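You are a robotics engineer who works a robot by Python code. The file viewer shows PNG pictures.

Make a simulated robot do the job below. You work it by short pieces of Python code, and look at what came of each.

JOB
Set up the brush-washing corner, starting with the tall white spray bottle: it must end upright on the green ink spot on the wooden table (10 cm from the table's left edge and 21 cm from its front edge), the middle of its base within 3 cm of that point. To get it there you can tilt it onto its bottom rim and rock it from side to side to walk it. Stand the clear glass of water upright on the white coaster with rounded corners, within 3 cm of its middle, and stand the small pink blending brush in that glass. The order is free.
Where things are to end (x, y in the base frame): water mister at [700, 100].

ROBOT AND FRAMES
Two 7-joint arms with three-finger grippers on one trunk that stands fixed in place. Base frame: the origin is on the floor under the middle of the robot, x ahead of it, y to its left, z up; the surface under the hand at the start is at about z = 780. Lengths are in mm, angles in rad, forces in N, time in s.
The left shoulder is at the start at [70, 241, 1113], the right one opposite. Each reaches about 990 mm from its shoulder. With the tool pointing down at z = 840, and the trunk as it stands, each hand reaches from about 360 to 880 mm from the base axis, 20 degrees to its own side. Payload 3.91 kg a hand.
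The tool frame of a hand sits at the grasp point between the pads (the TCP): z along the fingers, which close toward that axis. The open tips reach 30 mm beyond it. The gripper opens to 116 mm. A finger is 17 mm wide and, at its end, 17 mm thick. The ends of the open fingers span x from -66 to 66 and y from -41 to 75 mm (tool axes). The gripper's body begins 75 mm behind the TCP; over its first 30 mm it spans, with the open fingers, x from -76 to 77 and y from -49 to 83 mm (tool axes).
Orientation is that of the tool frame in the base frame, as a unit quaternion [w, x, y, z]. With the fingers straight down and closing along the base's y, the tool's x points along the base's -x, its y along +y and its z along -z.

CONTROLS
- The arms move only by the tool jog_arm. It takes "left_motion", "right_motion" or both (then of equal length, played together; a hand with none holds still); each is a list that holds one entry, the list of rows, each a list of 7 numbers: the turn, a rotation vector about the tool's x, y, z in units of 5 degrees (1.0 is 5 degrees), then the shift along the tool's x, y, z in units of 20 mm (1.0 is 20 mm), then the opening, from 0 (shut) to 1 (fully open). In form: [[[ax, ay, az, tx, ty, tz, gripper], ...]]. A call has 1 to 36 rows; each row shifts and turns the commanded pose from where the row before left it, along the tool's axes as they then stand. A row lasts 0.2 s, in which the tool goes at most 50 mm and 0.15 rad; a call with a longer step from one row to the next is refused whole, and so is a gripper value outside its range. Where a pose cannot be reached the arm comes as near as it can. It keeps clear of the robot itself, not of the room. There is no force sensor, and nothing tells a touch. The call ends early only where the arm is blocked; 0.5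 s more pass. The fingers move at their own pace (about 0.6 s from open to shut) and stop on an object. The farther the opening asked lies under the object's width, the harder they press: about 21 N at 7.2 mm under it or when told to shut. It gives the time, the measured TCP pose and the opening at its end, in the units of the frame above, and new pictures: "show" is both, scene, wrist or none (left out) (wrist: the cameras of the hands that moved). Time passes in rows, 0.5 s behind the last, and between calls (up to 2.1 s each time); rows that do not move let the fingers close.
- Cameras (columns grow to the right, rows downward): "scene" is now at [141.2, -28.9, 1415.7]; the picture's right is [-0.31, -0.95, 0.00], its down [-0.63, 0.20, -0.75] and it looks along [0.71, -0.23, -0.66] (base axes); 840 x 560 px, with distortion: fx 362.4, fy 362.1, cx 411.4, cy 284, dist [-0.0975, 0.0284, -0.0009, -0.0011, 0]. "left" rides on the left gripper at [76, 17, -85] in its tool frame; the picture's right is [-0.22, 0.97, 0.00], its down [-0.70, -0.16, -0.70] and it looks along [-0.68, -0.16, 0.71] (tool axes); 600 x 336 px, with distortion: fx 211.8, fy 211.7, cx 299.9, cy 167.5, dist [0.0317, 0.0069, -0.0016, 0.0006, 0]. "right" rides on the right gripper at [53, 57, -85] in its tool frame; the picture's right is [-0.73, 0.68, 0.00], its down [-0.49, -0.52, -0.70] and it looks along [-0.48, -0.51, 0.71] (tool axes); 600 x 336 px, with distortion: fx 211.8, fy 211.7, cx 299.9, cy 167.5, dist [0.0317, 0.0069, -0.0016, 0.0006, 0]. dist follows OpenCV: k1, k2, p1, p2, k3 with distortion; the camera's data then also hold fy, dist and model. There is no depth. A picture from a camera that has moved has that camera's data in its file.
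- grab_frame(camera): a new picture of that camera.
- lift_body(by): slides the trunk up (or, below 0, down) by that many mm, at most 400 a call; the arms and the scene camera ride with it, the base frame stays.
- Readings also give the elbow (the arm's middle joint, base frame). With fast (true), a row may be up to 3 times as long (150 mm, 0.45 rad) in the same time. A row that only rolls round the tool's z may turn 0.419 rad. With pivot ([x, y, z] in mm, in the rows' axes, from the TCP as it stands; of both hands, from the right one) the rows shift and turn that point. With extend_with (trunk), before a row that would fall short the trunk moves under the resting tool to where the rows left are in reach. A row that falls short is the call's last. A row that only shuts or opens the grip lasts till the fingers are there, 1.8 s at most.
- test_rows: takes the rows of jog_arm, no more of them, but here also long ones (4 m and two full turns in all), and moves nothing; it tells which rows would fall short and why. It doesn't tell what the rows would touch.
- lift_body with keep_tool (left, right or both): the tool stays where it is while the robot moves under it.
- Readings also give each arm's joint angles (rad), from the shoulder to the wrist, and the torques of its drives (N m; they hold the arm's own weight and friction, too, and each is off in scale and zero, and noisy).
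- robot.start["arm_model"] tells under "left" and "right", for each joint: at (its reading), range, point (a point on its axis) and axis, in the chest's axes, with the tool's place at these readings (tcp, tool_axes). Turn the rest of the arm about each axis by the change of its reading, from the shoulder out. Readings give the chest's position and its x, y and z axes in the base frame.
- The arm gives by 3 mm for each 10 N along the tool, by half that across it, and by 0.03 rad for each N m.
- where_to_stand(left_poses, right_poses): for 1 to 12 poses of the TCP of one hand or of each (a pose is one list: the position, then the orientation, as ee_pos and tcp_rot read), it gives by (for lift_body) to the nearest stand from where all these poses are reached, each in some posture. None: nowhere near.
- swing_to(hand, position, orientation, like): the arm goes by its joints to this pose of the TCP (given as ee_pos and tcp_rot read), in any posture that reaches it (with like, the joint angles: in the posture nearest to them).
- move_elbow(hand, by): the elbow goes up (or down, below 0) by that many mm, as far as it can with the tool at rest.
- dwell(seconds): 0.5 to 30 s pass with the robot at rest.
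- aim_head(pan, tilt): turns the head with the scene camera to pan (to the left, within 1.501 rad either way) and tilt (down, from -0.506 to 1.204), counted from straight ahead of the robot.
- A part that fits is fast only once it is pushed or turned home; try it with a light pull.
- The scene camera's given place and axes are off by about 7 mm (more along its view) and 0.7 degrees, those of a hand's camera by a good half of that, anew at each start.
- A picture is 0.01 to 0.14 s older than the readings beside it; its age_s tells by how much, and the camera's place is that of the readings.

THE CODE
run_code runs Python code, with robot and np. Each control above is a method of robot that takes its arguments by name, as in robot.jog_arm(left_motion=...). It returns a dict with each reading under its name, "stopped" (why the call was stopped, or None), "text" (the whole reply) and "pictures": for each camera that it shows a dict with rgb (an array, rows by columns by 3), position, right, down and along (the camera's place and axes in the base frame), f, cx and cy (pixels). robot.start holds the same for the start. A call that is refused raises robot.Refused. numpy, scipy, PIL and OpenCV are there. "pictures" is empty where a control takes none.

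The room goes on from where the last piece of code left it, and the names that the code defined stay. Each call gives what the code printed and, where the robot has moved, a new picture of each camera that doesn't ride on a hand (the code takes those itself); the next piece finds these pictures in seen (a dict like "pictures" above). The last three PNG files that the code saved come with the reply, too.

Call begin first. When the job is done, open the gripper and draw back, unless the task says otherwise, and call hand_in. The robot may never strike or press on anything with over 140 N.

Request:
begin()

```text
The code runs in /workdir/runs/start0.
t: 0.0
left_ee_pos: [625.6, 192.6, 1169.8]
left_tcp_rot: [-0.001, 0.001, 1.0, 0.0]
left_gripper_width: 116.0
left_joint angles: [2.763, 0.058, 0.182, 1.414, 0.365, -1.628, 0.66]
left_joint torques: [24.38, 2.18, 2.31, -10.94, 0.09, 0.04, -0.04]
left_elbow: [235.8, 253.8, 1442.9]
right_ee_pos: [580.4, -410.7, 1134.4]
right_tcp_rot: [0.0, 0.0, 1.0, 0.0]
right_gripper_width: 115.9
right_joint angles: [2.824, 0.108, -0.304, 1.55, 0.428, -1.487, 0.112]
right_joint torques: [17.55, -7.54, -2.25, -13.73, -0.17, -0.04, 0.27]
right_elbow: [215.5, -292.1, 1451.4]
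trunk travel left (down, up): [-650.0, 190.0]
chest position: [4.2, -2.1, 1112.0]
chest axes: [[1.0, -0.0002, -0.0038], [0.0002, 1.0, 0.0006], [0.0038, -0.0006, 1.0]]
head pan, tilt: [-0.316, 0.716]
at 0 s; pictures: scene
```

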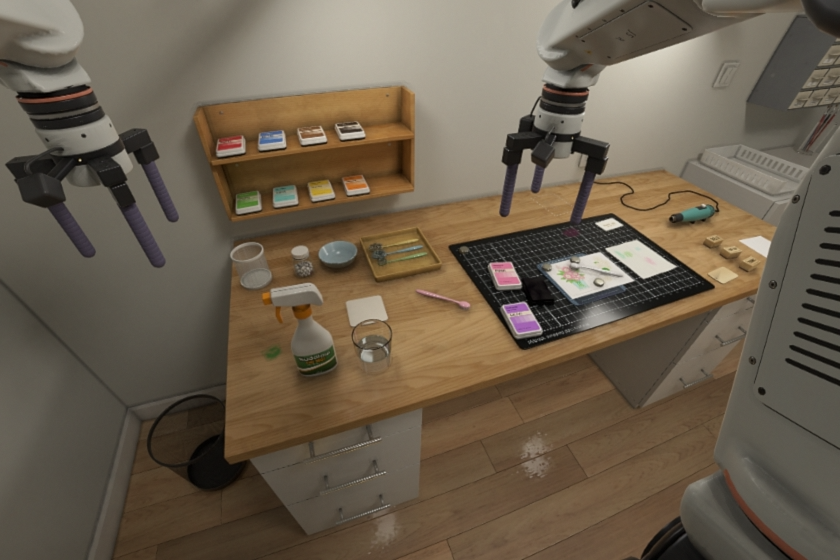

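```python
import numpy as np, cv2
from PIL import Image
print({k:(v if k not in('pictures',) else None) for k,v in robot.start.items()})
p=robot.start['pictures']['scene']
print({k:v for k,v in p.items() if k!='rgb'})
L=robot.grab_frame(camera='left'); R=robot.grab_frame(camera='right')
print(L['text']); print({k:v for k,v in L['pictures']['left'].items() if k!='rgb'})
def save(rgb,name,box=None,s=1):
    im=Image.fromarray(rgb)
    if box is not None: im=im.crop(box)
    if s!=1: im=im.resize((int(im.width*s),int(im.height*s)),Image.BICUBIC)
    im.save(name)
save(p['rgb'],'a.png',(210,220,490,400),4)
save(L['pictures']['left']['rgb'],'l.png',s=2)
save(R['pictures']['right']['rgb'],'r.png',s=2)
```

```text
{'stopped': None, 'text': 't: 0.0\nleft_ee_pos: [625.6, 192.6, 1169.8]\nleft_tcp_rot: [-0.001, 0.001, 1.0, 0.0]\nleft_gripper_width: 116.0\nleft_joint angles: [2.763, 0.058, 0.182, 1.414, 0.365, -1.628, 0.66]\nleft_joint torques: [24.38, 2.18, 2.31, -10.94, 0.09, 0.04, -0.04]\nleft_elbow: [235.8, 253.8, 1442.9]\nright_ee_pos: [580.4, -410.7, 1134.4]\nright_tcp_rot: [0.0, 0.0, 1.0, 0.0]\nright_gripper_width: 115.9\nright_joint angles: [2.824, 0.108, -0.304, 1.55, 0.428, -1.487, 0.112]\nright_joint torques: [17.55, -7.54, -2.25, -13.73, -0.17, -0.04, 0.27]\nright_elbow: [215.5, -292.1, 1451.4]\ntrunk travel left (down, up): [-650.0, 190.0]\nchest position: [4.2, -2.1, 1112.0]\nchest axes: [[1.0, -0.0002, -0.0038], [0.0002, 1.0, 0.0006], [0.0038, -0.0006, 1.0]]\nhead pan, tilt: [-0.316, 0.716]', 't': 0.0, 'left_ee_pos': [625.6, 192.6, 1169.8], 'left_tcp_rot': [-0.001, 0.001, 1.0, 0.0], 'left_gripper_width': 116.0, 'left_joint angles': [2.763, 0.058, 0.182, 1.414, 0.365, -1.628, 0.66], 'left_joint torques': [24.38, 2.18, 2.31, -10.94, 0.09, 0.04, -0.04], 'left_elbow': [235.8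, 253.8, 1442.9], 'right_ee_pos': [580.4, -410.7, 1134.4], 'right_tcp_rot': [0.0, 0.0, 1.0, 0.0], 'right_gripper_width': 115.9, 'right_joint angles': [2.824, 0.108, -0.304, 1.55, 0.428, -1.487, 0.112], 'right_joint torques': [17.55, -7.54, -2.25, -13.73, -0.17, -0.04, 0.27], 'right_elbow': [215.5, -292.1, 1451.4], 'trunk travel left (down, up)': [-650.0, 190.0], 'chest position': [4.2, -2.1, 1112.0], 'chest axes': [[1.0, -0.0002, -0.0038], [0.0002, 1.0, 0.0006], [0.0038, -0.0006, 1.0]], 'head pan, tilt': [-0.316, 0.716], 'pictures': None, 'arm_model': {'left': {'at': [2.76268, 0.0576, 0.18082, 1.41354, 0.3646, -1.62804, 0.65973], 'range': [[-1.15192, 2.96706], [-0.40143, 2.56563], [-2.56563, 2.56563], [0.03491, 2.51327], [-2.86234, 2.86234], [-2.86234, 2.86234], [-3.00197, 3.00197]], 'point': [[65.8, 165.7, 0.5], [65.8, 241.6, 0.5], [106.4, 248.1, 103.6], [231.0, 257.3, 332.9], [358.5, 239.0, 339.4], [614.4, 194.4, 286.2], [614.7, 194.3, 231.2]], 'axis': [[0.0, -1.0, 0.0006], [-0.9305, 0.0002, 0.3664], [-0.3658, -0.0581, -0.9289], [0.1466, 0.982, -0.1191], [-0.965, 0.1685, 0.2009], [-0.5342, -0.6838, 0.4971], [-0.0065, 0.0006, 1.0]], 'slides': [False, False, False, False, False, False, False], 'tcp': [615.8, 194.2, 61.2], 'tool_axes': [[-1.0, 0.0003, -0.0065], [0.0003, 1.0, -0.0006], [0.0065, -0.0006, -1.0]]}, 'right': {'at': [2.82429, 0.10769, -0.30316, 1.5502, 0.4283, -1.48772, 0.111], 'range': [[-1.15192, 2.96706], [-0.40143, 2.56563], [-2.56563, 2.56563], [0.03491, 2.51327], [-2.86234, 2.86234], [-2.86234, 2.86234], [-3.00197, 3.00197]], 'point': [[65.8, -164.4, 0.7], [65.8, -240.3, 0.8], [99.8, -252.2, 105.8], [208.5, -289.6, 340.3], [330.6, -330.2, 333.2], [570.3, -409.5, 252.3], [570.8, -409.5, 197.3]], 'axis': [[0.0, -1.0, 0.0006], [0.9513, -0.0002, -0.3084], [0.3066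, -0.107, 0.9458], [0.3157, 0.9489, 0.005], [0.9041, -0.2992, -0.3051], [0.1, -0.8608, -0.4991], [0.0079, -0.0004, -1.0]], 'slides': [False, False, False, False, False, False, False], 'tcp': [572.1, -409.6, 27.3], 'tool_axes': [[-1.0, -0.0001, -0.0079], [-0.0001, 1.0, -0.0004], [0.0079, -0.0004, -1.0]]}}}
{'position': array([ 141.2,  -28.9, 1415.7]), 'right': array([-3.101e-01, -9.507e-01,  6.000e-04]), 'down': array([-0.627 ,  0.204 , -0.7518]), 'along': array([ 0.7146, -0.2336, -0.6594]), 'f': 362.4, 'cx': 411.4, 'cy': 284.0, 'fy': 362.1, 'dist': array([-0.0975,  0.0284, -0.0009, -0.0011,  0.    ]), 'model': 'radial', 'age_s': 0.079}
taken
{'position': array([ 548.5,  209.8, 1255.4]), 'right': array([ 2.251e-01,  9.743e-01, -1.000e-04]), 'down': array([ 0.6974, -0.1611,  0.6984]), 'along': array([ 0.6804, -0.1573, -0.7158]), 'f': 211.8, 'cx': 299.9, 'cy': 167.5, 'fy': 211.7, 'dist': array([ 0.0317,  0.0069, -0.0016,  0.0006,  0.    ]), 'model': 'radial', 'age_s': 0.082}
at 0 s; pictures: a.png, l.png, r.png
```

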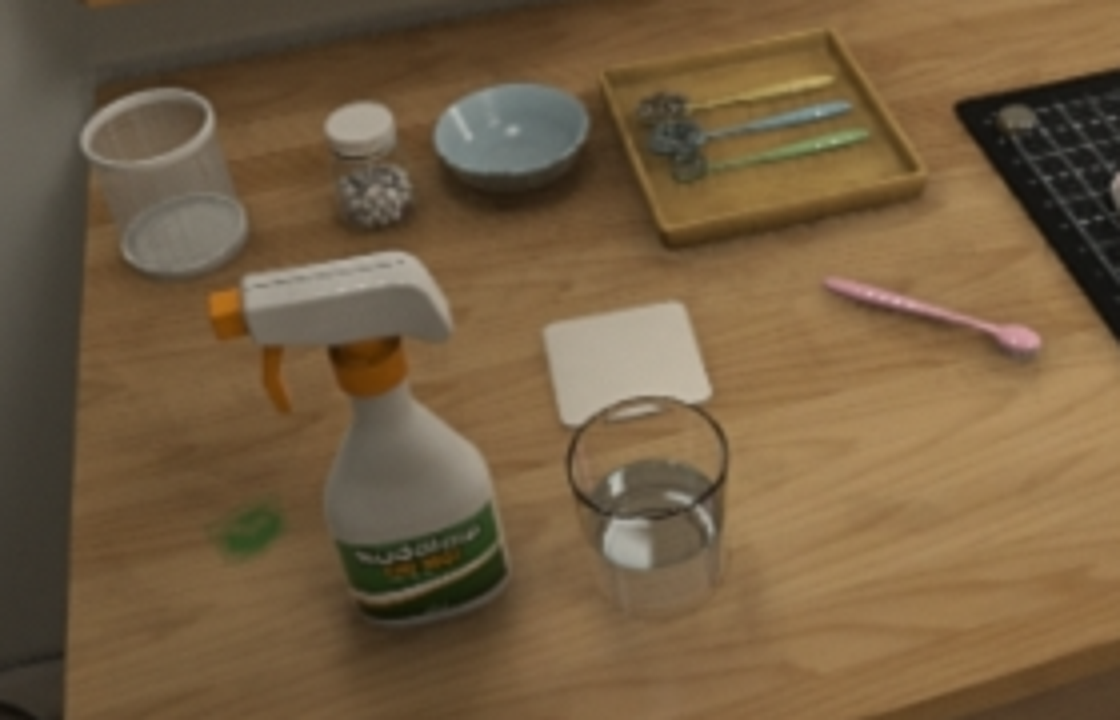

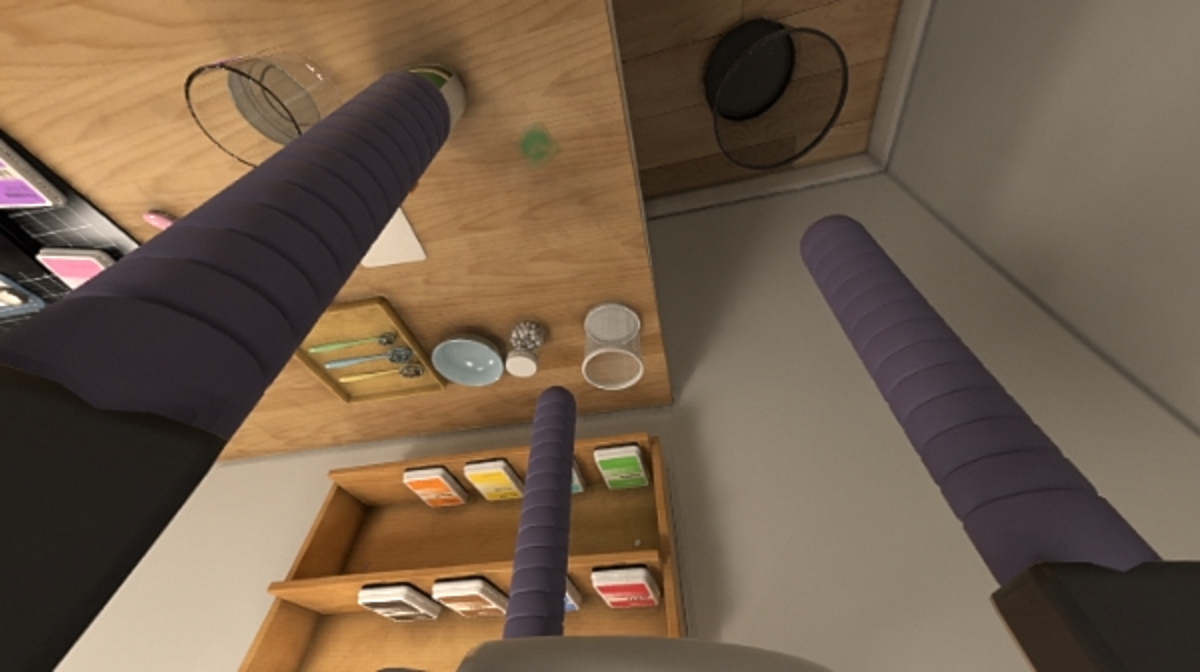

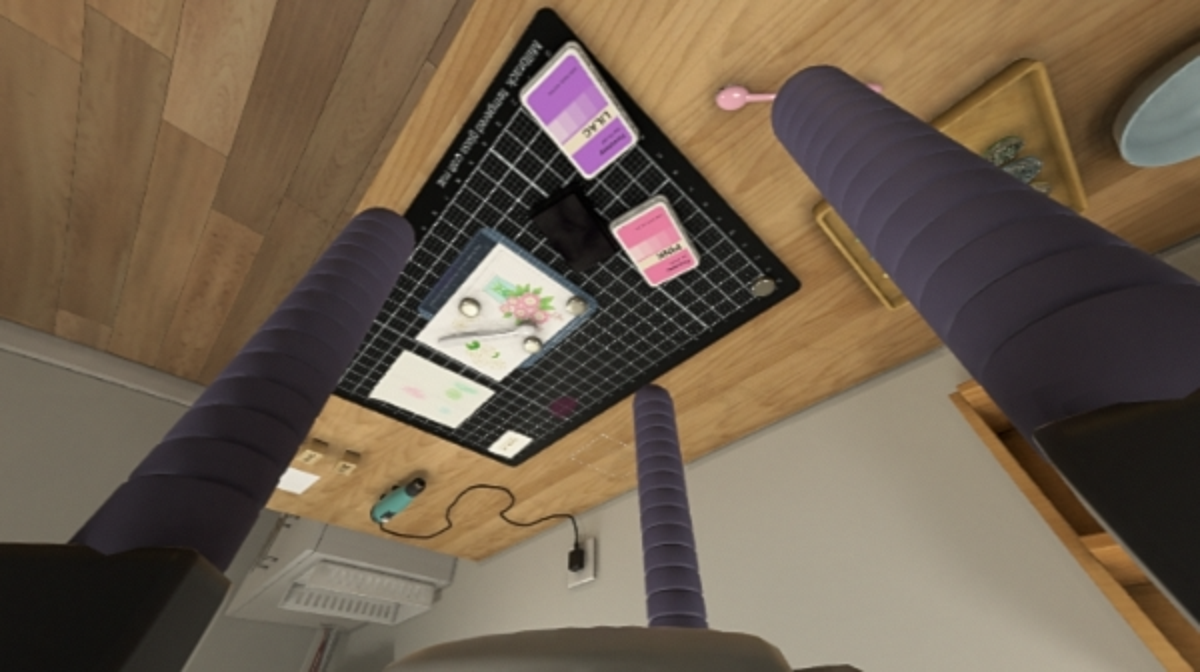

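```python
from scipy.spatial.transform import Rotation as Rot
def K(p): return np.array([[p['f'],0,p['cx']],[0,p.get('fy',p['f']),p['cy']],[0,0,1.]])
def Rc(p): return np.array([p['right'],p['down'],p['along']]).T
def ray(p,uv):
    n=cv2.undistortPointsIter(np.array([[uv]],float),K(p),np.array(p['dist']),None,None,(3,100,1e-9))[0,0]
    d=Rc(p)@np.array([n[0],n[1],1.]); return np.array(p['position'],float),d/np.linalg.norm(d)
def onz(p,uv,z=780):
    o,d=ray(p,uv); return o+d*(z-o[2])/d[2]
def proj(p,P):
    P=np.atleast_2d(np.array(P,float)); c=(P-p['position'])@Rc(p)
    return cv2.projectPoints(c,np.zeros(3),np.zeros(3),K(p),np.array(p['dist']))[0][:,0]
def tri(obs):
    A=np.zeros((3,3));b=np.zeros(3);rs=[ray(p,uv) for p,uv in obs]
    for o,d in rs:
        M=np.eye(3)-np.outer(d,d);A+=M;b+=M@o
    X=np.linalg.solve(A,b)
    return X,[np.linalg.norm(np.cross(X-o,d)) for o,d in rs]
np.set_printoptions(precision=1,suppress=True)
S0=p; L0=L['pictures']['left']; R0=R['pictures']['right']
c=lambda u,v:(210+u/4-.4,220+v/4-.4)
for n,uv in dict(spot=c(250,530),co1=c(543,325),co2=c(683,300),co3=c(713,398),co4=c(563,428),bh=c(825,285),bb=c(1040,343),glassfront=c(665,615),botfront=c(435,618),botL=c(355,605),botR=c(510,580),tabFL=(225,458),tabBL=(232,240),tabF=(600,345)).items():
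    print(n,onz(S0,uv))
print('spot',tri([(S0,c(250,530)),(L0,(268,72))]), onz(L0,(268,72)))
print('tabBL',tri([(S0,(232,238)),(L0,(336,202))]))
print('brush head',tri([(S0,c(1018,337)),(R0,(366,48.5))]))
r=robot.aim_head(pan=-0.05,tilt=0.85)
S1=r['pictures']['scene']; print(r['text'])
save(S1['rgb'],'a.png',(280,150,560,330),4)
```

```text
spot [707.4 111.1 780. ]
co1 [820.2 -74.9 780. ]
co2 [ 815.5 -165.2  780. ]
co3 [ 726.1 -160.8  780. ]
co4 [729.9 -70.3 780. ]
bh [ 800.8 -256.7  780. ]
bb [ 708.  -367.4  780. ]
glassfront [583.9 -95.8 780. ]
botfront [618.3  19.6 780. ]
botL [639.1  59.3 780. ]
botR [630.7 -22.2 780. ]
tabFL [487.6 203.9 780. ]
tabBL [1206.9  220.9  780. ]
tabF [ 494.6 -599.   780. ]
spot (array([698.2, 107.2, 792.1]), [np.float64(1.8464561812443114), np.float64(1.8464561812443856)]) [703.5 103.  780. ]
tabBL (array([1121.8,  198.2,  838.9]), [np.float64(1.5055369994677763), np.float64(1.5055369994676522)])
brush head (array([ 702.1, -355. ,  790.1]), [np.float64(6.5777358028991415), np.float64(6.577735802899374)])
t: 1.2
left_ee_pos: [625.8, 193.0, 1170.0]
left_tcp_rot: [-0.001, 0.001, 1.0, 0.001]
left_gripper_width: 116.0
left_joint angles: [2.761, 0.058, 0.18, 1.412, 0.365, -1.63, 0.66]
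left_joint torques: [23.56, 1.78, 1.46, -11.04, 0.0, 0.03, -0.08]
left_elbow: [236.1, 256.1, 1443.6]
right_ee_pos: [580.7, -411.2, 1134.3]
right_tcp_rot: [0.0, 0.0, 1.0, 0.001]
right_gripper_width: 115.9
right_joint angles: [2.824, 0.108, -0.304, 1.548, 0.429, -1.489, 0.112]
right_joint torques: [17.15, -7.22, -2.15, -13.38, -0.3, -0.09, 0.28]
right_elbow: [212.3, -291.1, 1452.9]
trunk travel left (down, up): [-650.0, 190.0]
chest position: [4.4, -2.2, 1112.0]
chest axes: [[1.0, 0.0, -0.0038], [0.0, 1.0, 0.0006], [0.0038, -0.0006, 1.0]]
head pan, tilt: [-0.052, 0.848]
at 1 s; pictures: scene, a.png
```

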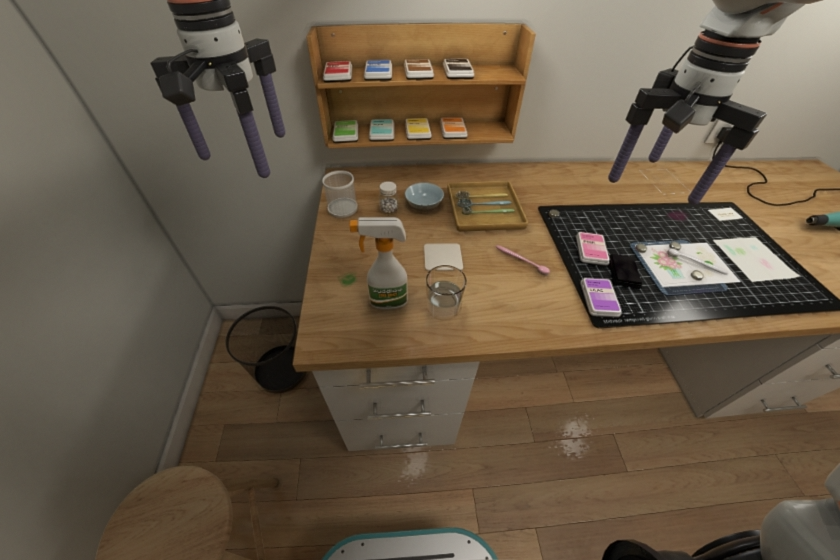

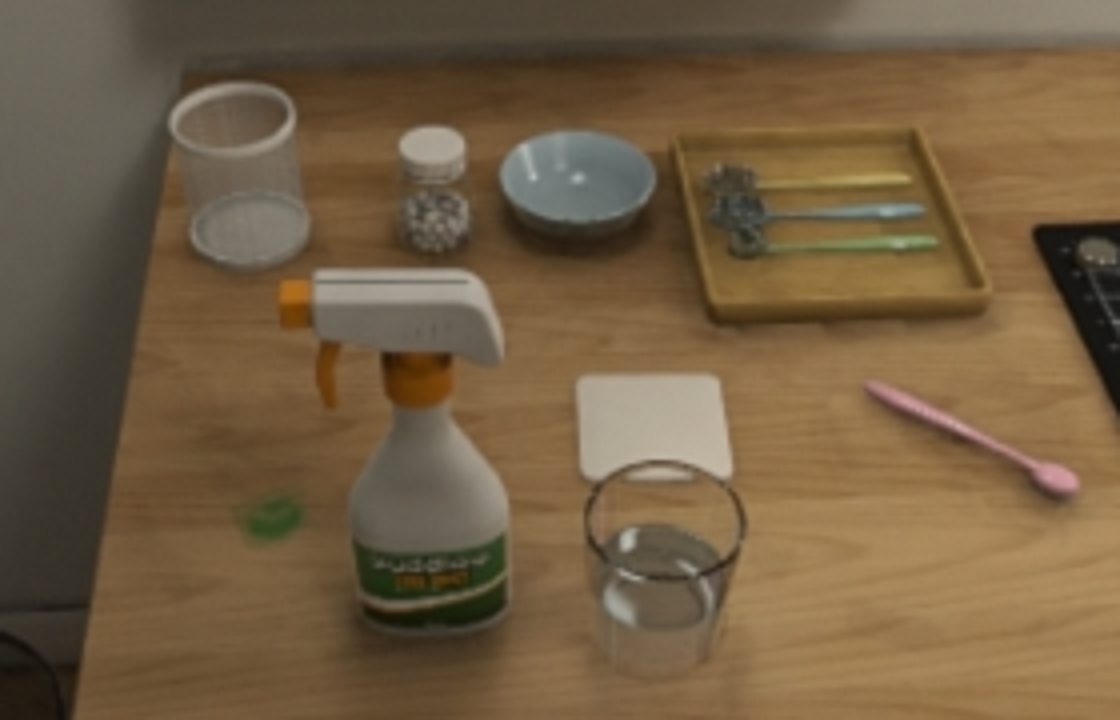

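```python
def q2R(q): return Rot.from_quat([q[1],q[2],q[3],q[0]])
def R2q(R):
    q=R.as_quat(); return [float(q[3]),float(q[0]),float(q[1]),float(q[2])]
ST={'last':r}
GR={'left':1.0,'right':1.0}
def pose(h):
    r=ST['last']; return np.array(r[h+'_ee_pos'],float),q2R(r[h+'_tcp_rot'])
def rows_between(P0,R0,P1,R1,g,step=25,astep=0.08,n=None):
    dR=(R0.inv()*R1).as_rotvec()
    if n is None: n=max(1,int(np.ceil(max(np.linalg.norm(P1-P0)/step,np.linalg.norm(dR)/astep))))
    rows=[]
    for i in range(n):
        Ri=R0*Rot.from_rotvec(dR*i/n)
        t=Ri.inv().apply((P1-P0)/n)
        rows.append([float(x) for x in list(np.degrees(dR/n)/5)+list(t/20)+[g]])
    return rows
def brief(r,h):
    P=np.array(r[h+'_ee_pos']);R=q2R(r[h+'_tcp_rot'])
    with np.printoptions(precision=3):
        print(h,'t',r['t'],'pos',r[h+'_ee_pos'],'x',R.apply([1,0,0]),'z',R.apply([0,0,1]),'w',r[h+'_gripper_width'],'stopped',r['stopped'])
def play(h,rows,show='none',**kw):
    for i in range(0,len(rows),36):
        last=i+36>=len(rows)
        r=robot.jog_arm(**{h+'_motion':[rows[i:i+36]]},show=show if last else 'none',**kw)
        ST['last']=r
        if r['stopped']: print('STOPPED',r['text']);break
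    brief(r,h); return r
def path_rows(h,wps,g=None,step=25,astep=0.08):
    P,R=pose(h); rows=[]
    if g is None: g=GR[h]
    for P1,R1 in wps:
        P1=np.array(P1,float); R1=R if R1 is None else R1
        rows+=rows_between(P,R,P1,R1,g,step,astep); P,R=P1,R1
    return rows
def go(h,P1,R1=None,g=None,step=25,astep=0.08,show='none'):
    if g is not None: GR[h]=g
    return play(h,path_rows(h,[(P1,R1)],g,step,astep),show)
def test(h,wps):
    rows=path_rows(h,wps,step=1e4,astep=10)
    t=robot.test_rows(**{h+'_motion':[rows]}); print(t['text'])
def grip(h,g,n=1,show='none'):
    GR[h]=g; return play(h,[[0,0,0,0,0,0,g]]*n,show)
DOWN=q2R([0,0,1,0])
def yaw(deg): return Rot.from_euler('z',deg,degrees=True)*DOWN
def snap(cam): return robot.grab_frame(camera=cam)['pictures'][cam]
c1=lambda u,v:(280+u/4-.4,150+v/4-.4)
for n,uv in dict(spot=c1(272,518),botfront=c1(435,635),botL=c1(358,615),botR=c1(510,610),gl=c1(655,675)).items(): print(n,onz(S1,uv))
for n,uv in dict(top=c1(400,270),col=c1(418,385),noz=c1(280,305),tail=c1(503,350)).items():
    o,d=ray(S1,uv); print(n,o+d*(640-o[0])/d[0])
r=go('left',[560,40,1130],yaw(0),show='both')
L1=r['pictures']['left']; save(L1['rgb'],'l.png',s=2)
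```

```text
spot [706.9 114.  780. ]
botfront [616.8  20.3 780. ]
botL [632.7  62.2 780. ]
botR [631.9 -21.  780. ]
gl [584.1 -95.7 780. ]
top [ 640.    24.2 1009.9]
col [640.   20.2 942. ]
noz [640.   78.2 992.9]
tail [640.  -19.8 961.8]
left t 3.7 pos [557.5, 38.5, 1132.9] x [-1.     0.002  0.002] z [-0.002  0.002 -1.   ] w 116.0 stopped None
at 4 s; pictures: scene, l.png
```

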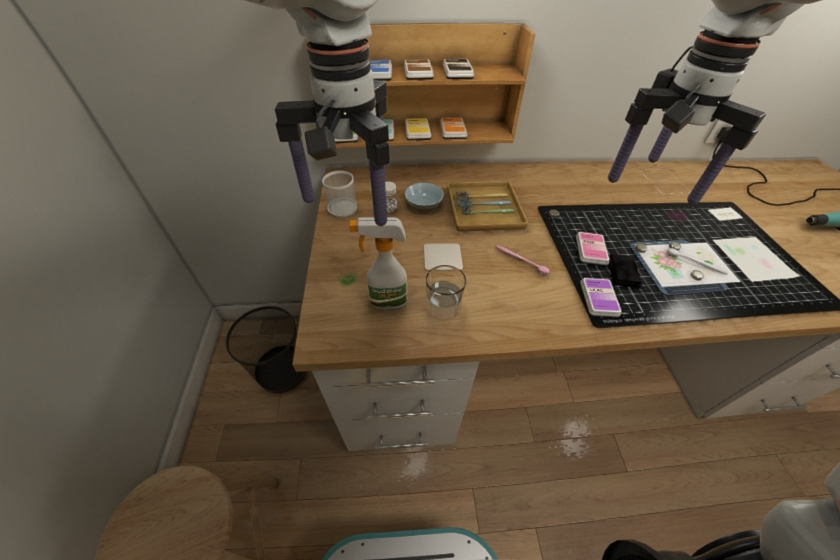

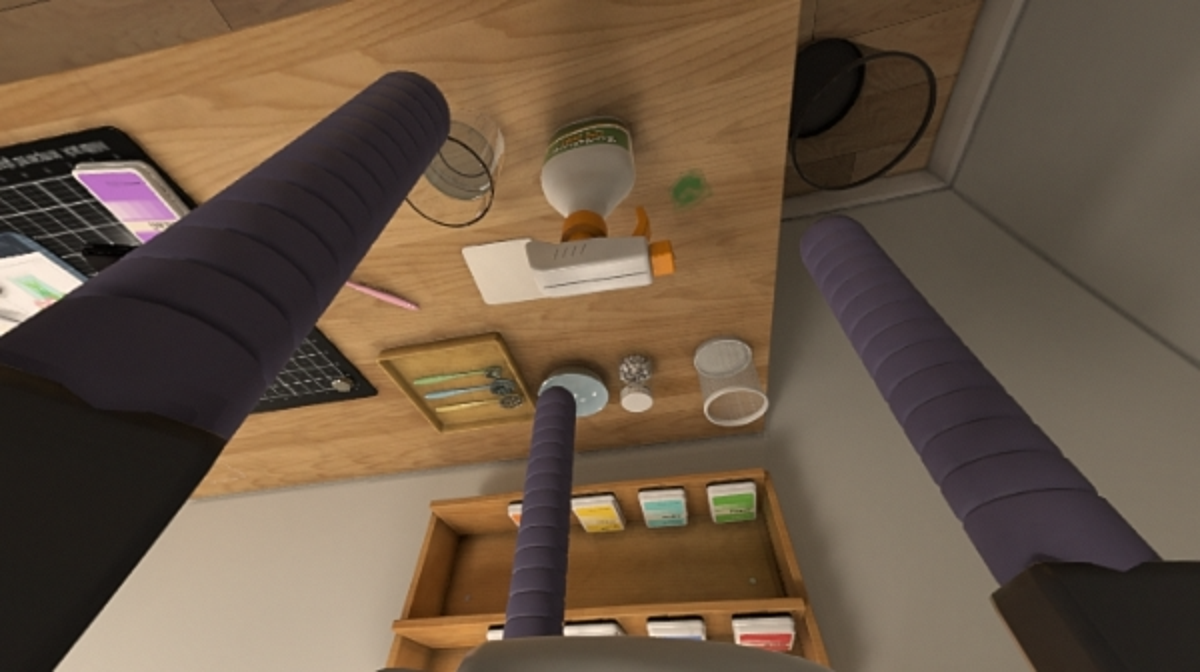

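```python
r=robot.dwell(seconds=0.5); ST['last']=r; brief(r,'left')
L1=snap('left')
test('left',[([650,170,1080],yaw(-77))])
r=go('left',[650,170,1090],yaw(-77))
r=robot.dwell(seconds=0.5); ST['last']=r; brief(r,'left'); print(r['left_joint angles'])
L2=snap('left'); save(L2['rgb'],'l.png',s=2); save(L1['rgb'],'a.png',(190,30,370,170),6)
```

```text
left t 4.2 pos [557.6, 38.3, 1132.8] x [-1.     0.002  0.002] z [-0.002  0.002 -1.   ] w 116.0 stopped None
every row is in reach
left t 8.1 pos [651.2, 172.4, 1090.1] x [-0.223  0.975 -0.009] z [ 0.004 -0.008 -1.   ] w 116.0 stopped None
left t 8.6 pos [651.2, 172.5, 1090.0] x [-0.228  0.974 -0.004] z [ 0.002 -0.004 -1.   ] w 116.0 stopped None
[2.557, 0.274, 0.492, 1.445, -0.051, -1.527, -0.447]
at 9 s; pictures: scene, l.png, a.png
```

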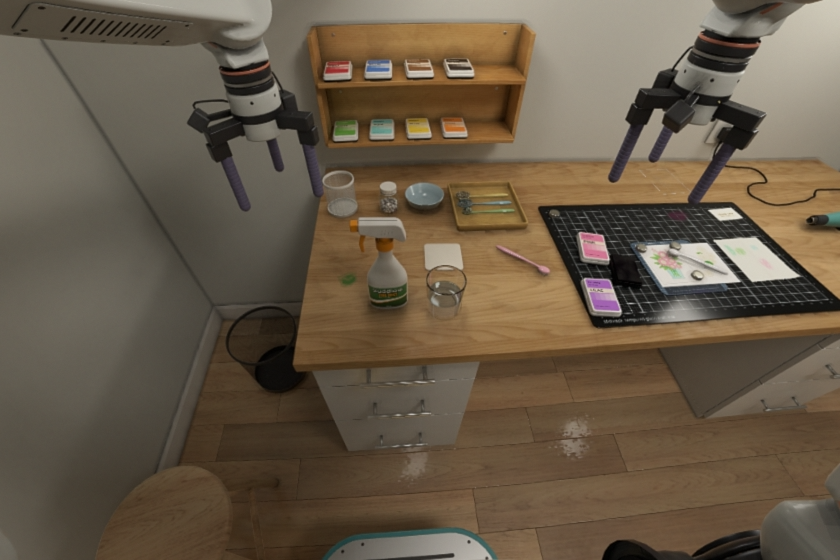

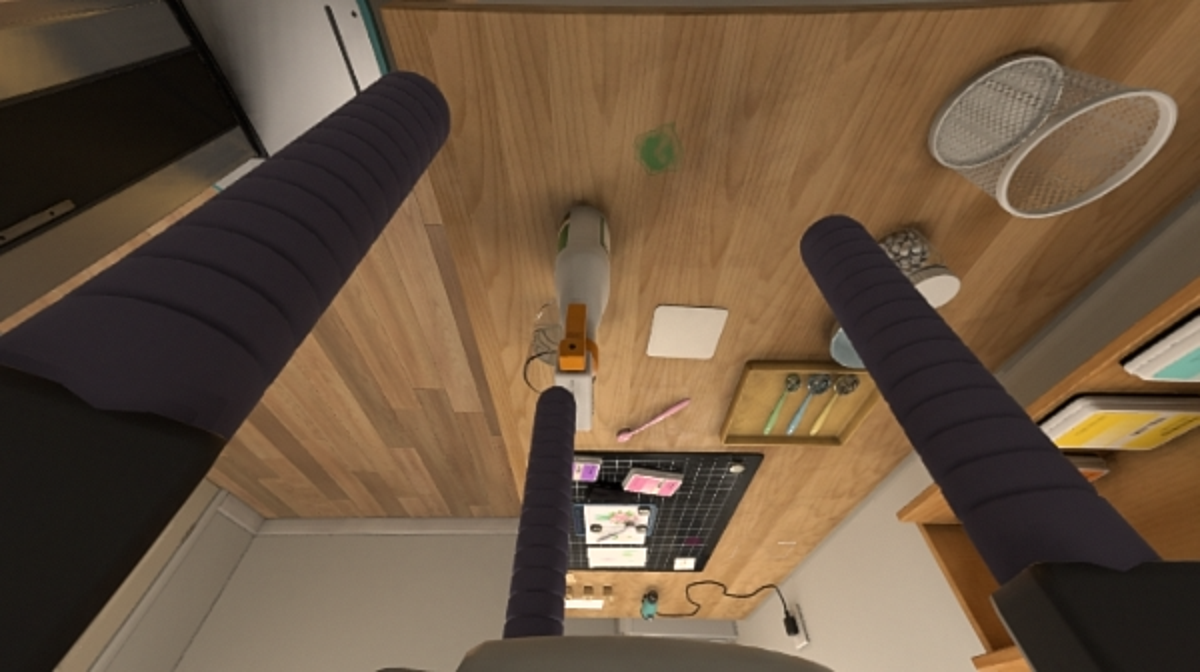

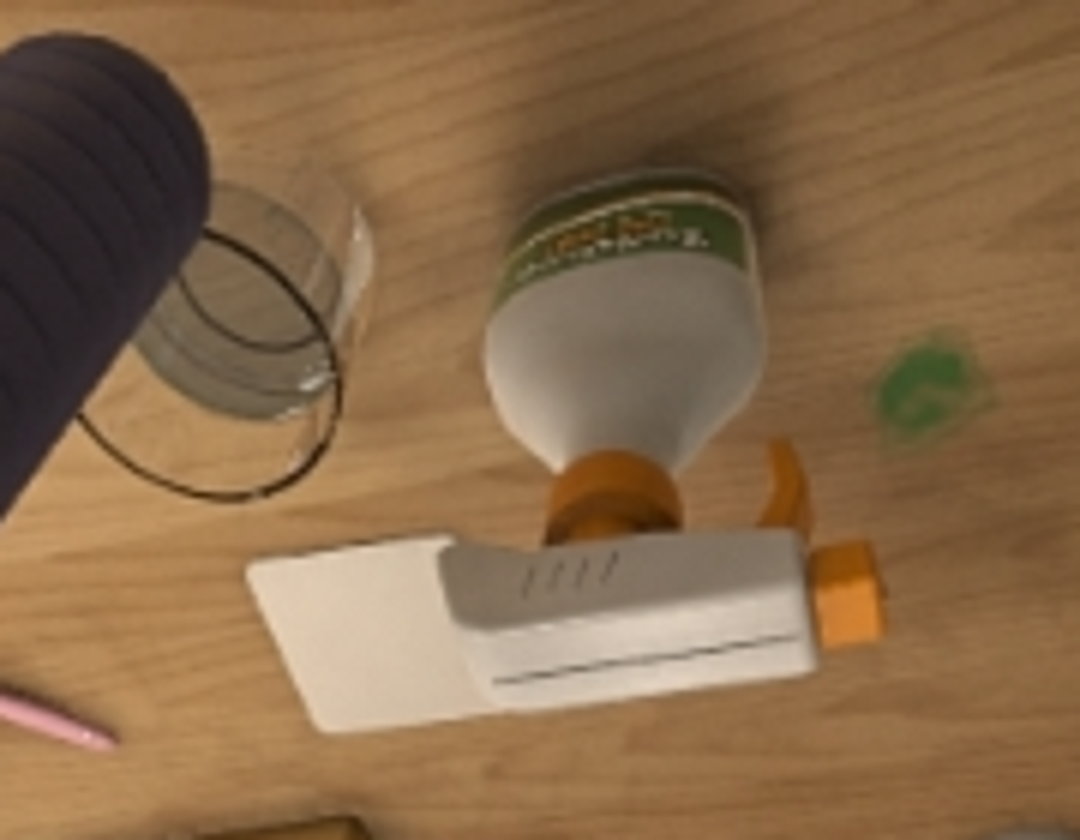

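```python
def settle(h='left',s=0.5):
    r=robot.dwell(seconds=s); ST['last']=r; brief(r,h); return r
save(L2['rgb'],'a.png',(240,50,380,230),6)
Rt=Rot.from_euler('y',35,degrees=True)*yaw(0)   # fingers lean back toward the robot: camera looks more steeply down
print(Rt.apply([0,0,1]))
test('left',[([620,0,1130],Rt)])
r=go('left',[620,0,1130],Rt); settle()
L3=snap('left'); save(L3['rgb'],'l.png',s=2); print(L3['position'],L3['along'])
```

```text
[-0.6  0.  -0.8]
left hand would fall short: row 1 (row 1: joint 6 at its end (1 is at the shoulder); short by 10.0 mm and 0.087 rad; the last pose is in reach with the trunk moved by 50.0 mm; with extend_with the robot looks for a place from which the rows are in reach)
left t 12.7 pos [622.0, 9.8, 1127.3] x [-0.836  0.066  0.544] z [-0.544  0.017 -0.839] w 116.0 stopped None
left t 13.2 pos [622.1, 9.3, 1127.4] x [-0.836  0.066  0.544] z [-0.544  0.017 -0.839] w 116.0 stopped None
[ 606.4   30.7 1239.7] [ 0.2 -0.2 -1. ]
at 13 s; pictures: scene, a.png, l.png
```

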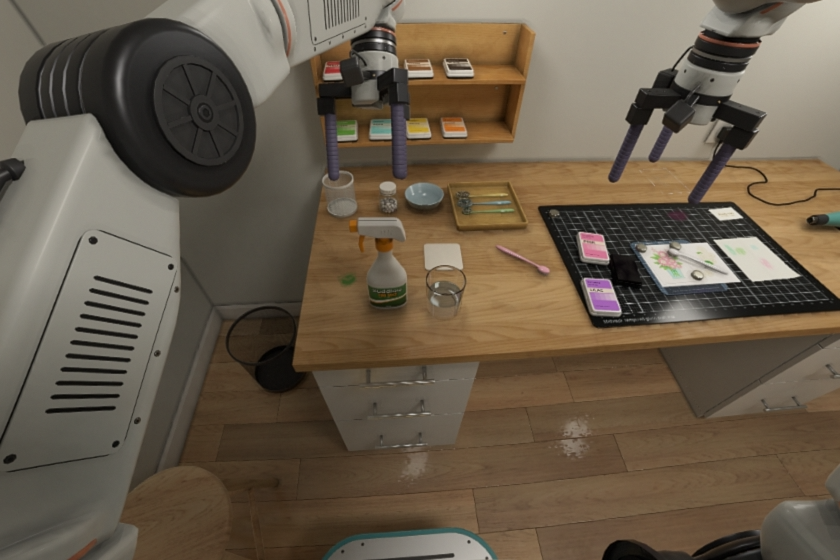

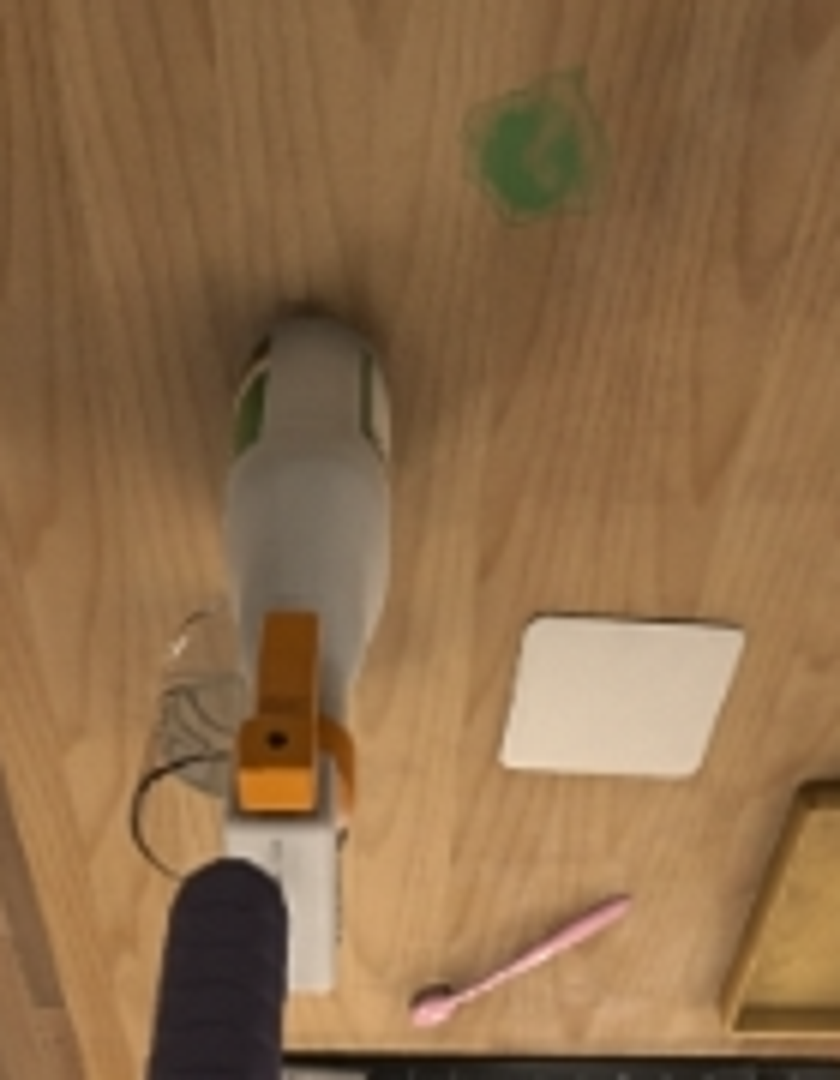

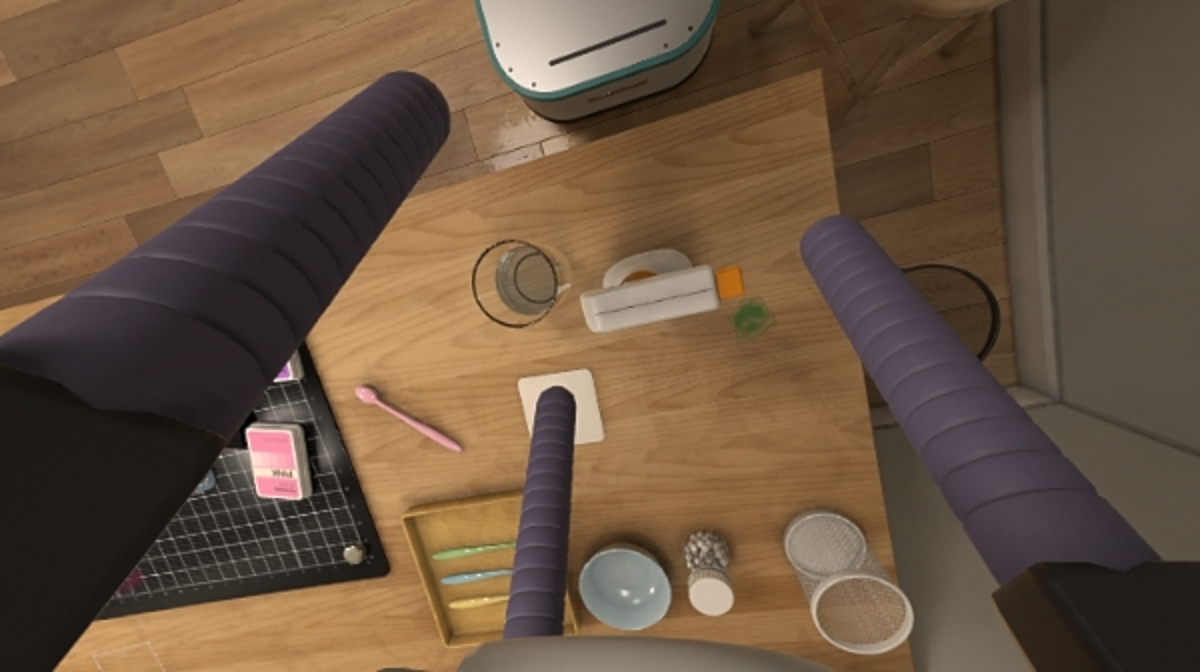

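```python
h2=lambda u,v:(u/2-.25,v/2-.25)
for n,p_,uv in [('L0',L0,h2(536,144)),('L1',L1,h2(689,189)),('L2',L2,h2(657,150)),('L3',L3,h2(750,318))]: print(n,onz(p_,uv))
print(tri([(L0,h2(536,144)),(L1,h2(689,189)),(L2,h2(657,150)),(L3,h2(750,318))]))
def grid(p,box,s,name,marks=None,rot=False):
    im=np.array(Image.fromarray(p['rgb']).crop(box).resize(((box[2]-box[0])*s,(box[3]-box[1])*s),Image.BICUBIC)).copy()
    if marks is not None:
        for M in marks:
            uv=(proj(p,M)+.5-np.array(box[:2]))*s
            if len(uv)==1: cv2.drawMarker(im,tuple(int(x) for x in uv[0]),(255,0,0),cv2.MARKER_CROSS,12,1)
            else: cv2.polylines(im,[np.round(uv).astype(np.int32)],False,(0,255,255),1,cv2.LINE_AA)
    if name: Image.fromarray(im).save(name)
    return im
def cr(box,s): return lambda u,v:(box[0]+u/s-.5,box[1]+v/s-.5)
grid(L3,(170,100,400,240),6,'a.png')
```

```text
L0 [702.9 102.6 780. ]
L1 [706.7 103.9 780. ]
L2 [702.8  97.1 780. ]
L3 [705.2 101.7 780. ]
(array([702.1, 102. , 787.9]), [np.float64(2.7816169330414566), np.float64(1.1415545034212367), np.float64(1.7542730485366513), np.float64(2.1401474655058927)])
at 13 s; pictures: a.png
```

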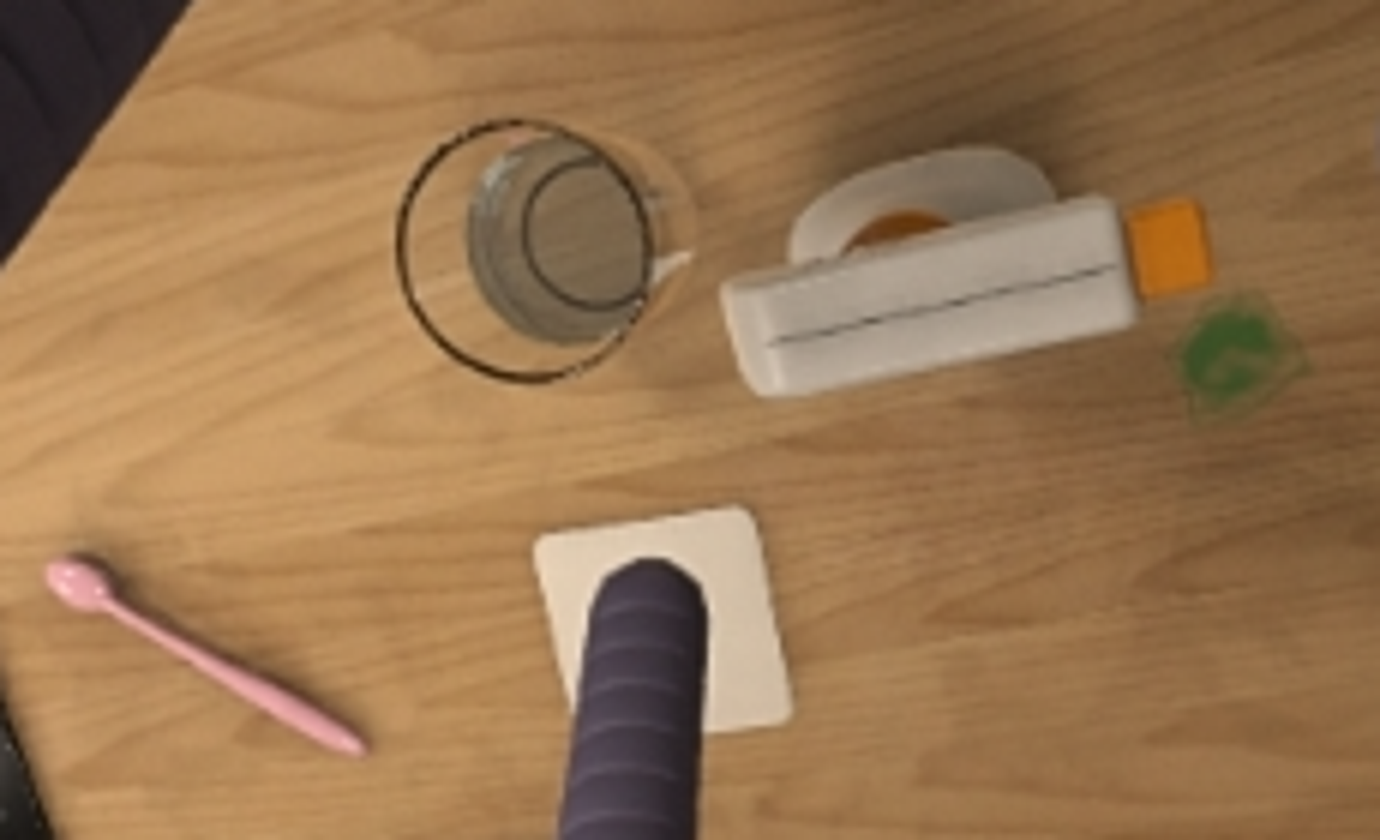

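```python
def tagged(h):
    p=snap(h); P,R=pose(h); p['tcp']=P; p['R']=R; return p
def ok(h,rows,**kw):
    t=robot.test_rows(**{h+'_motion':[rows]},**kw)['text']
    if 'every row is in reach' not in t: print('TEST:',t); return False
    return True
def go(h,P1,R1=None,g=None,step=25,astep=0.08,show='none',force=False):
    rows=path_rows(h,[(P1,R1)],g,step,astep)
    trows=rows if len(rows)<=36 else path_rows(h,[(P1,R1)],g,step*len(rows)/30,astep*len(rows)/30)
    if not ok(h,trows) and not force: raise RuntimeError('not in reach')
    if g is not None: GR[h]=g
    return play(h,rows,show)
go('left',[600,0,1110],yaw(0),force=True); settle()
go('left',[600,-60,1090],yaw(30)); settle(); L4=tagged('left')
go('left',[700,60,1090],yaw(-60)); settle(); L5=tagged('left')
go('left',[760,100,1090],yaw(-120)); r=settle(); L6=tagged('left'); print(r['text'])
Image.fromarray(np.vstack([L4['rgb'],L5['rgb'],L6['rgb']])).resize((900,1512)).save('a.png')
```

```text
left t 15.3 pos [599.0, -0.1, 1109.9] x [-1.     0.006 -0.004] z [ 0.004 -0.004 -1.   ] w 116.0 stopped None
left t 15.8 pos [598.6, -0.0, 1110.1] x [-1.     0.006 -0.004] z [ 0.004 -0.004 -1.   ] w 116.0 stopped None
left t 17.8 pos [599.0, -60.7, 1087.5] x [-0.865 -0.502  0.   ] z [-0.003  0.005 -1.   ] w 116.0 stopped None
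left t 18.3 pos [599.3, -61.2, 1087.5] x [-0.865 -0.502  0.001] z [-0.003  0.003 -1.   ] w 116.0 stopped None
left t 22.7 pos [701.4, 62.6, 1090.6] x [-0.504  0.864 -0.004] z [-0.004 -0.007 -1.   ] w 116.0 stopped None
left t 23.2 pos [701.8, 62.8, 1091.1] x [-0.506  0.862 -0.004] z [-0.004 -0.007 -1.   ] w 116.0 stopped None
left t 26.4 pos [759.6, 98.1, 1091.0] x [0.51  0.86  0.001] z [-0.001  0.002 -1.   ] w 116.0 stopped None
left t 26.9 pos [759.7, 98.4, 1091.1] x [0.51  0.86  0.001] z [-0.001  0.002 -1.   ] w 116.0 stopped None
t: 26.9
left_ee_pos: [759.7, 98.4, 1091.1]
left_tcp_rot: [-0.001, 0.869, 0.495, 0.0]
left_gripper_width: 116.0
left_joint angles: [2.07, 0.145, 1.023, 0.778, -0.253, -1.99, -0.934]
left_joint torques: [36.29, 2.64, 6.83, -6.44, -0.03, 0.12, 0.05]
left_elbow: [407.0, 267.9, 1277.8]
right_ee_pos: [581.1, -411.4, 1135.2]
right_tcp_rot: [0.0, 0.0, 1.0, 0.001]
right_gripper_width: 115.9
right_joint angles: [2.826, 0.108, -0.304, 1.553, 0.428, -1.485, 0.11]
right_joint torques: [16.9, -7.7, -1.81, -13.67, -0.29, -0.03, 0.29]
right_elbow: [216.0, -289.5, 1453.4]
trunk travel left (down, up): [-650.0, 190.0]
chest position: [5.1, -0.6, 1113.7]
chest axes: [[1.0, 0.0, -0.0046], [0.0, 1.0, 0.0007], [0.0046, -0.0007, 1.0]]
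head pan, tilt: [-0.052, 0.848]
at 27 s; pictures: scene, a.png
```

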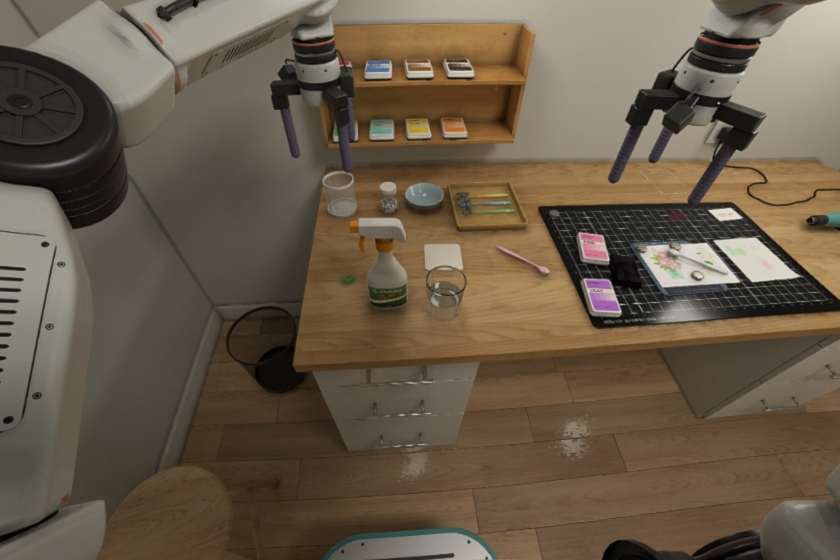

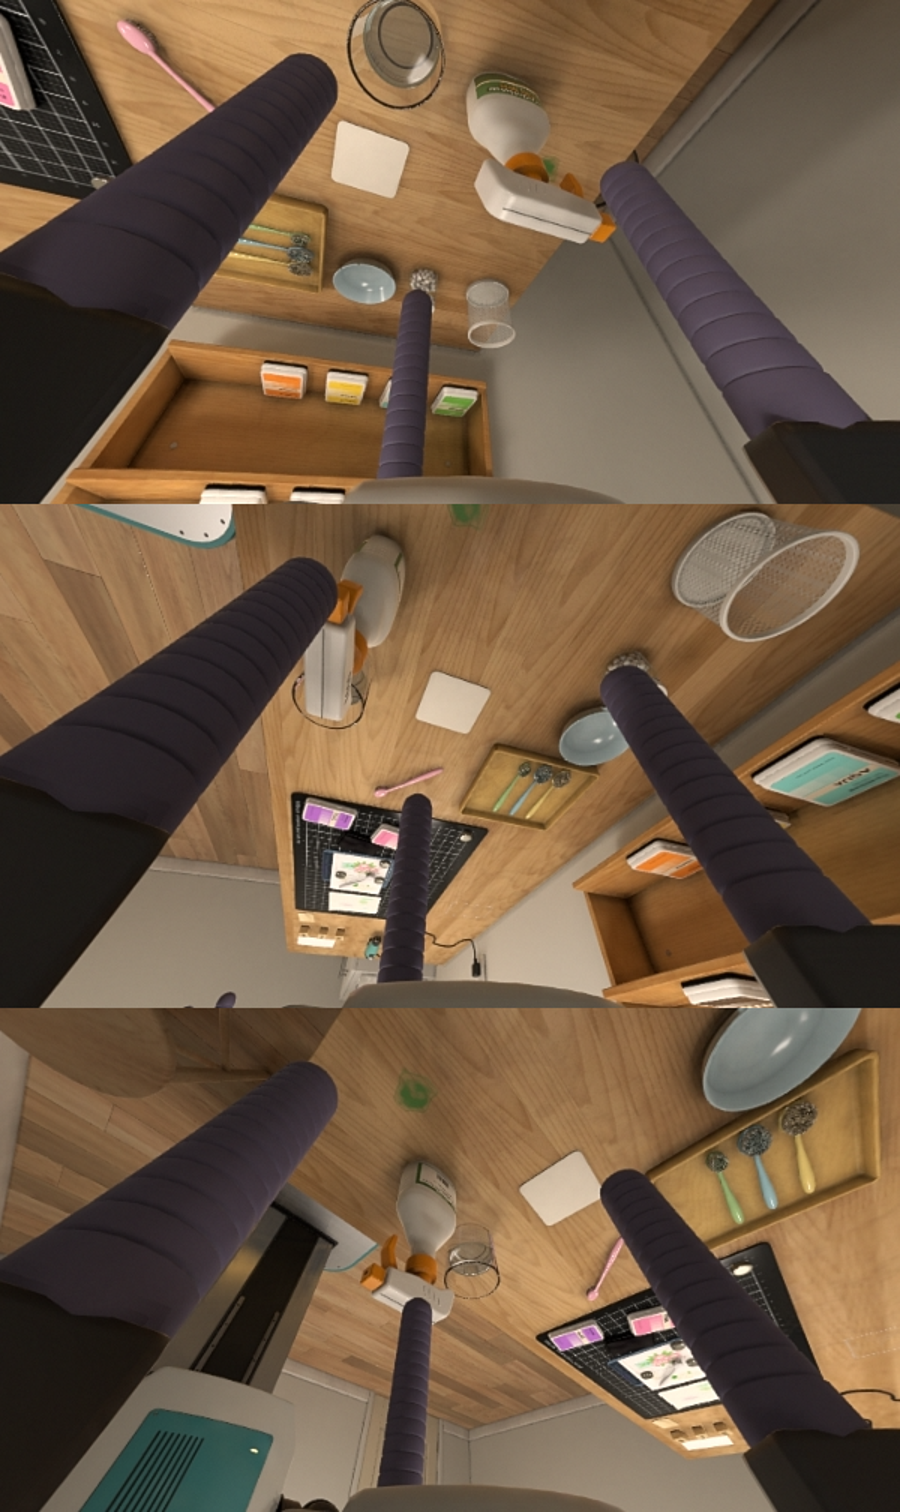

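```python
from scipy.optimize import least_squares
X0,X1,Y0,Y1=480,1000,-420,210
def rect(p,z=780,res=1.0,box=None):
    x0,x1,y0,y1=box or (X0,X1,Y0,Y1)
    xs=np.arange(x1,x0,-res); ys=np.arange(y1,y0,-res)
    G=np.stack(np.meshgrid(xs,ys,indexing='ij'),-1).reshape(-1,2); G=np.c_[G,np.full(len(G),z)]
    c=(G-p['position'])@Rc(p); x=c[:,0]/c[:,2]; y=c[:,1]/c[:,2]; r2=x*x+y*y
    k1,k2,p1,p2,k3=p['dist']; f=1+k1*r2+k2*r2*r2
    u=(x*f+2*p1*x*y+p2*(r2+2*x*x))*p['f']+p['cx']; v=(y*f+p1*(r2+2*y*y)+2*p2*x*y)*p['fy']+p['cy']
    bad=(c[:,2]<1)|(r2>4); u[bad]=-10
    return cv2.remap(p['rgb'],u.reshape(len(xs),-1).astype('f4'),v.reshape(len(xs),-1).astype('f4'),cv2.INTER_CUBIC)
views=dict(L0=L0,L1=L1,L2=L2,L3=L3,L4=L4,L5=L5,L6=L6,S0=S0,S1=S1)
ims={k:rect(v) for k,v in views.items()}
ks=list(ims)
Image.fromarray(np.vstack([np.hstack([ims[k] for k in ks[i:i+3]]) for i in (0,3,6)])).save('a.png')
```

```text
at 27 s; pictures: a.png
```

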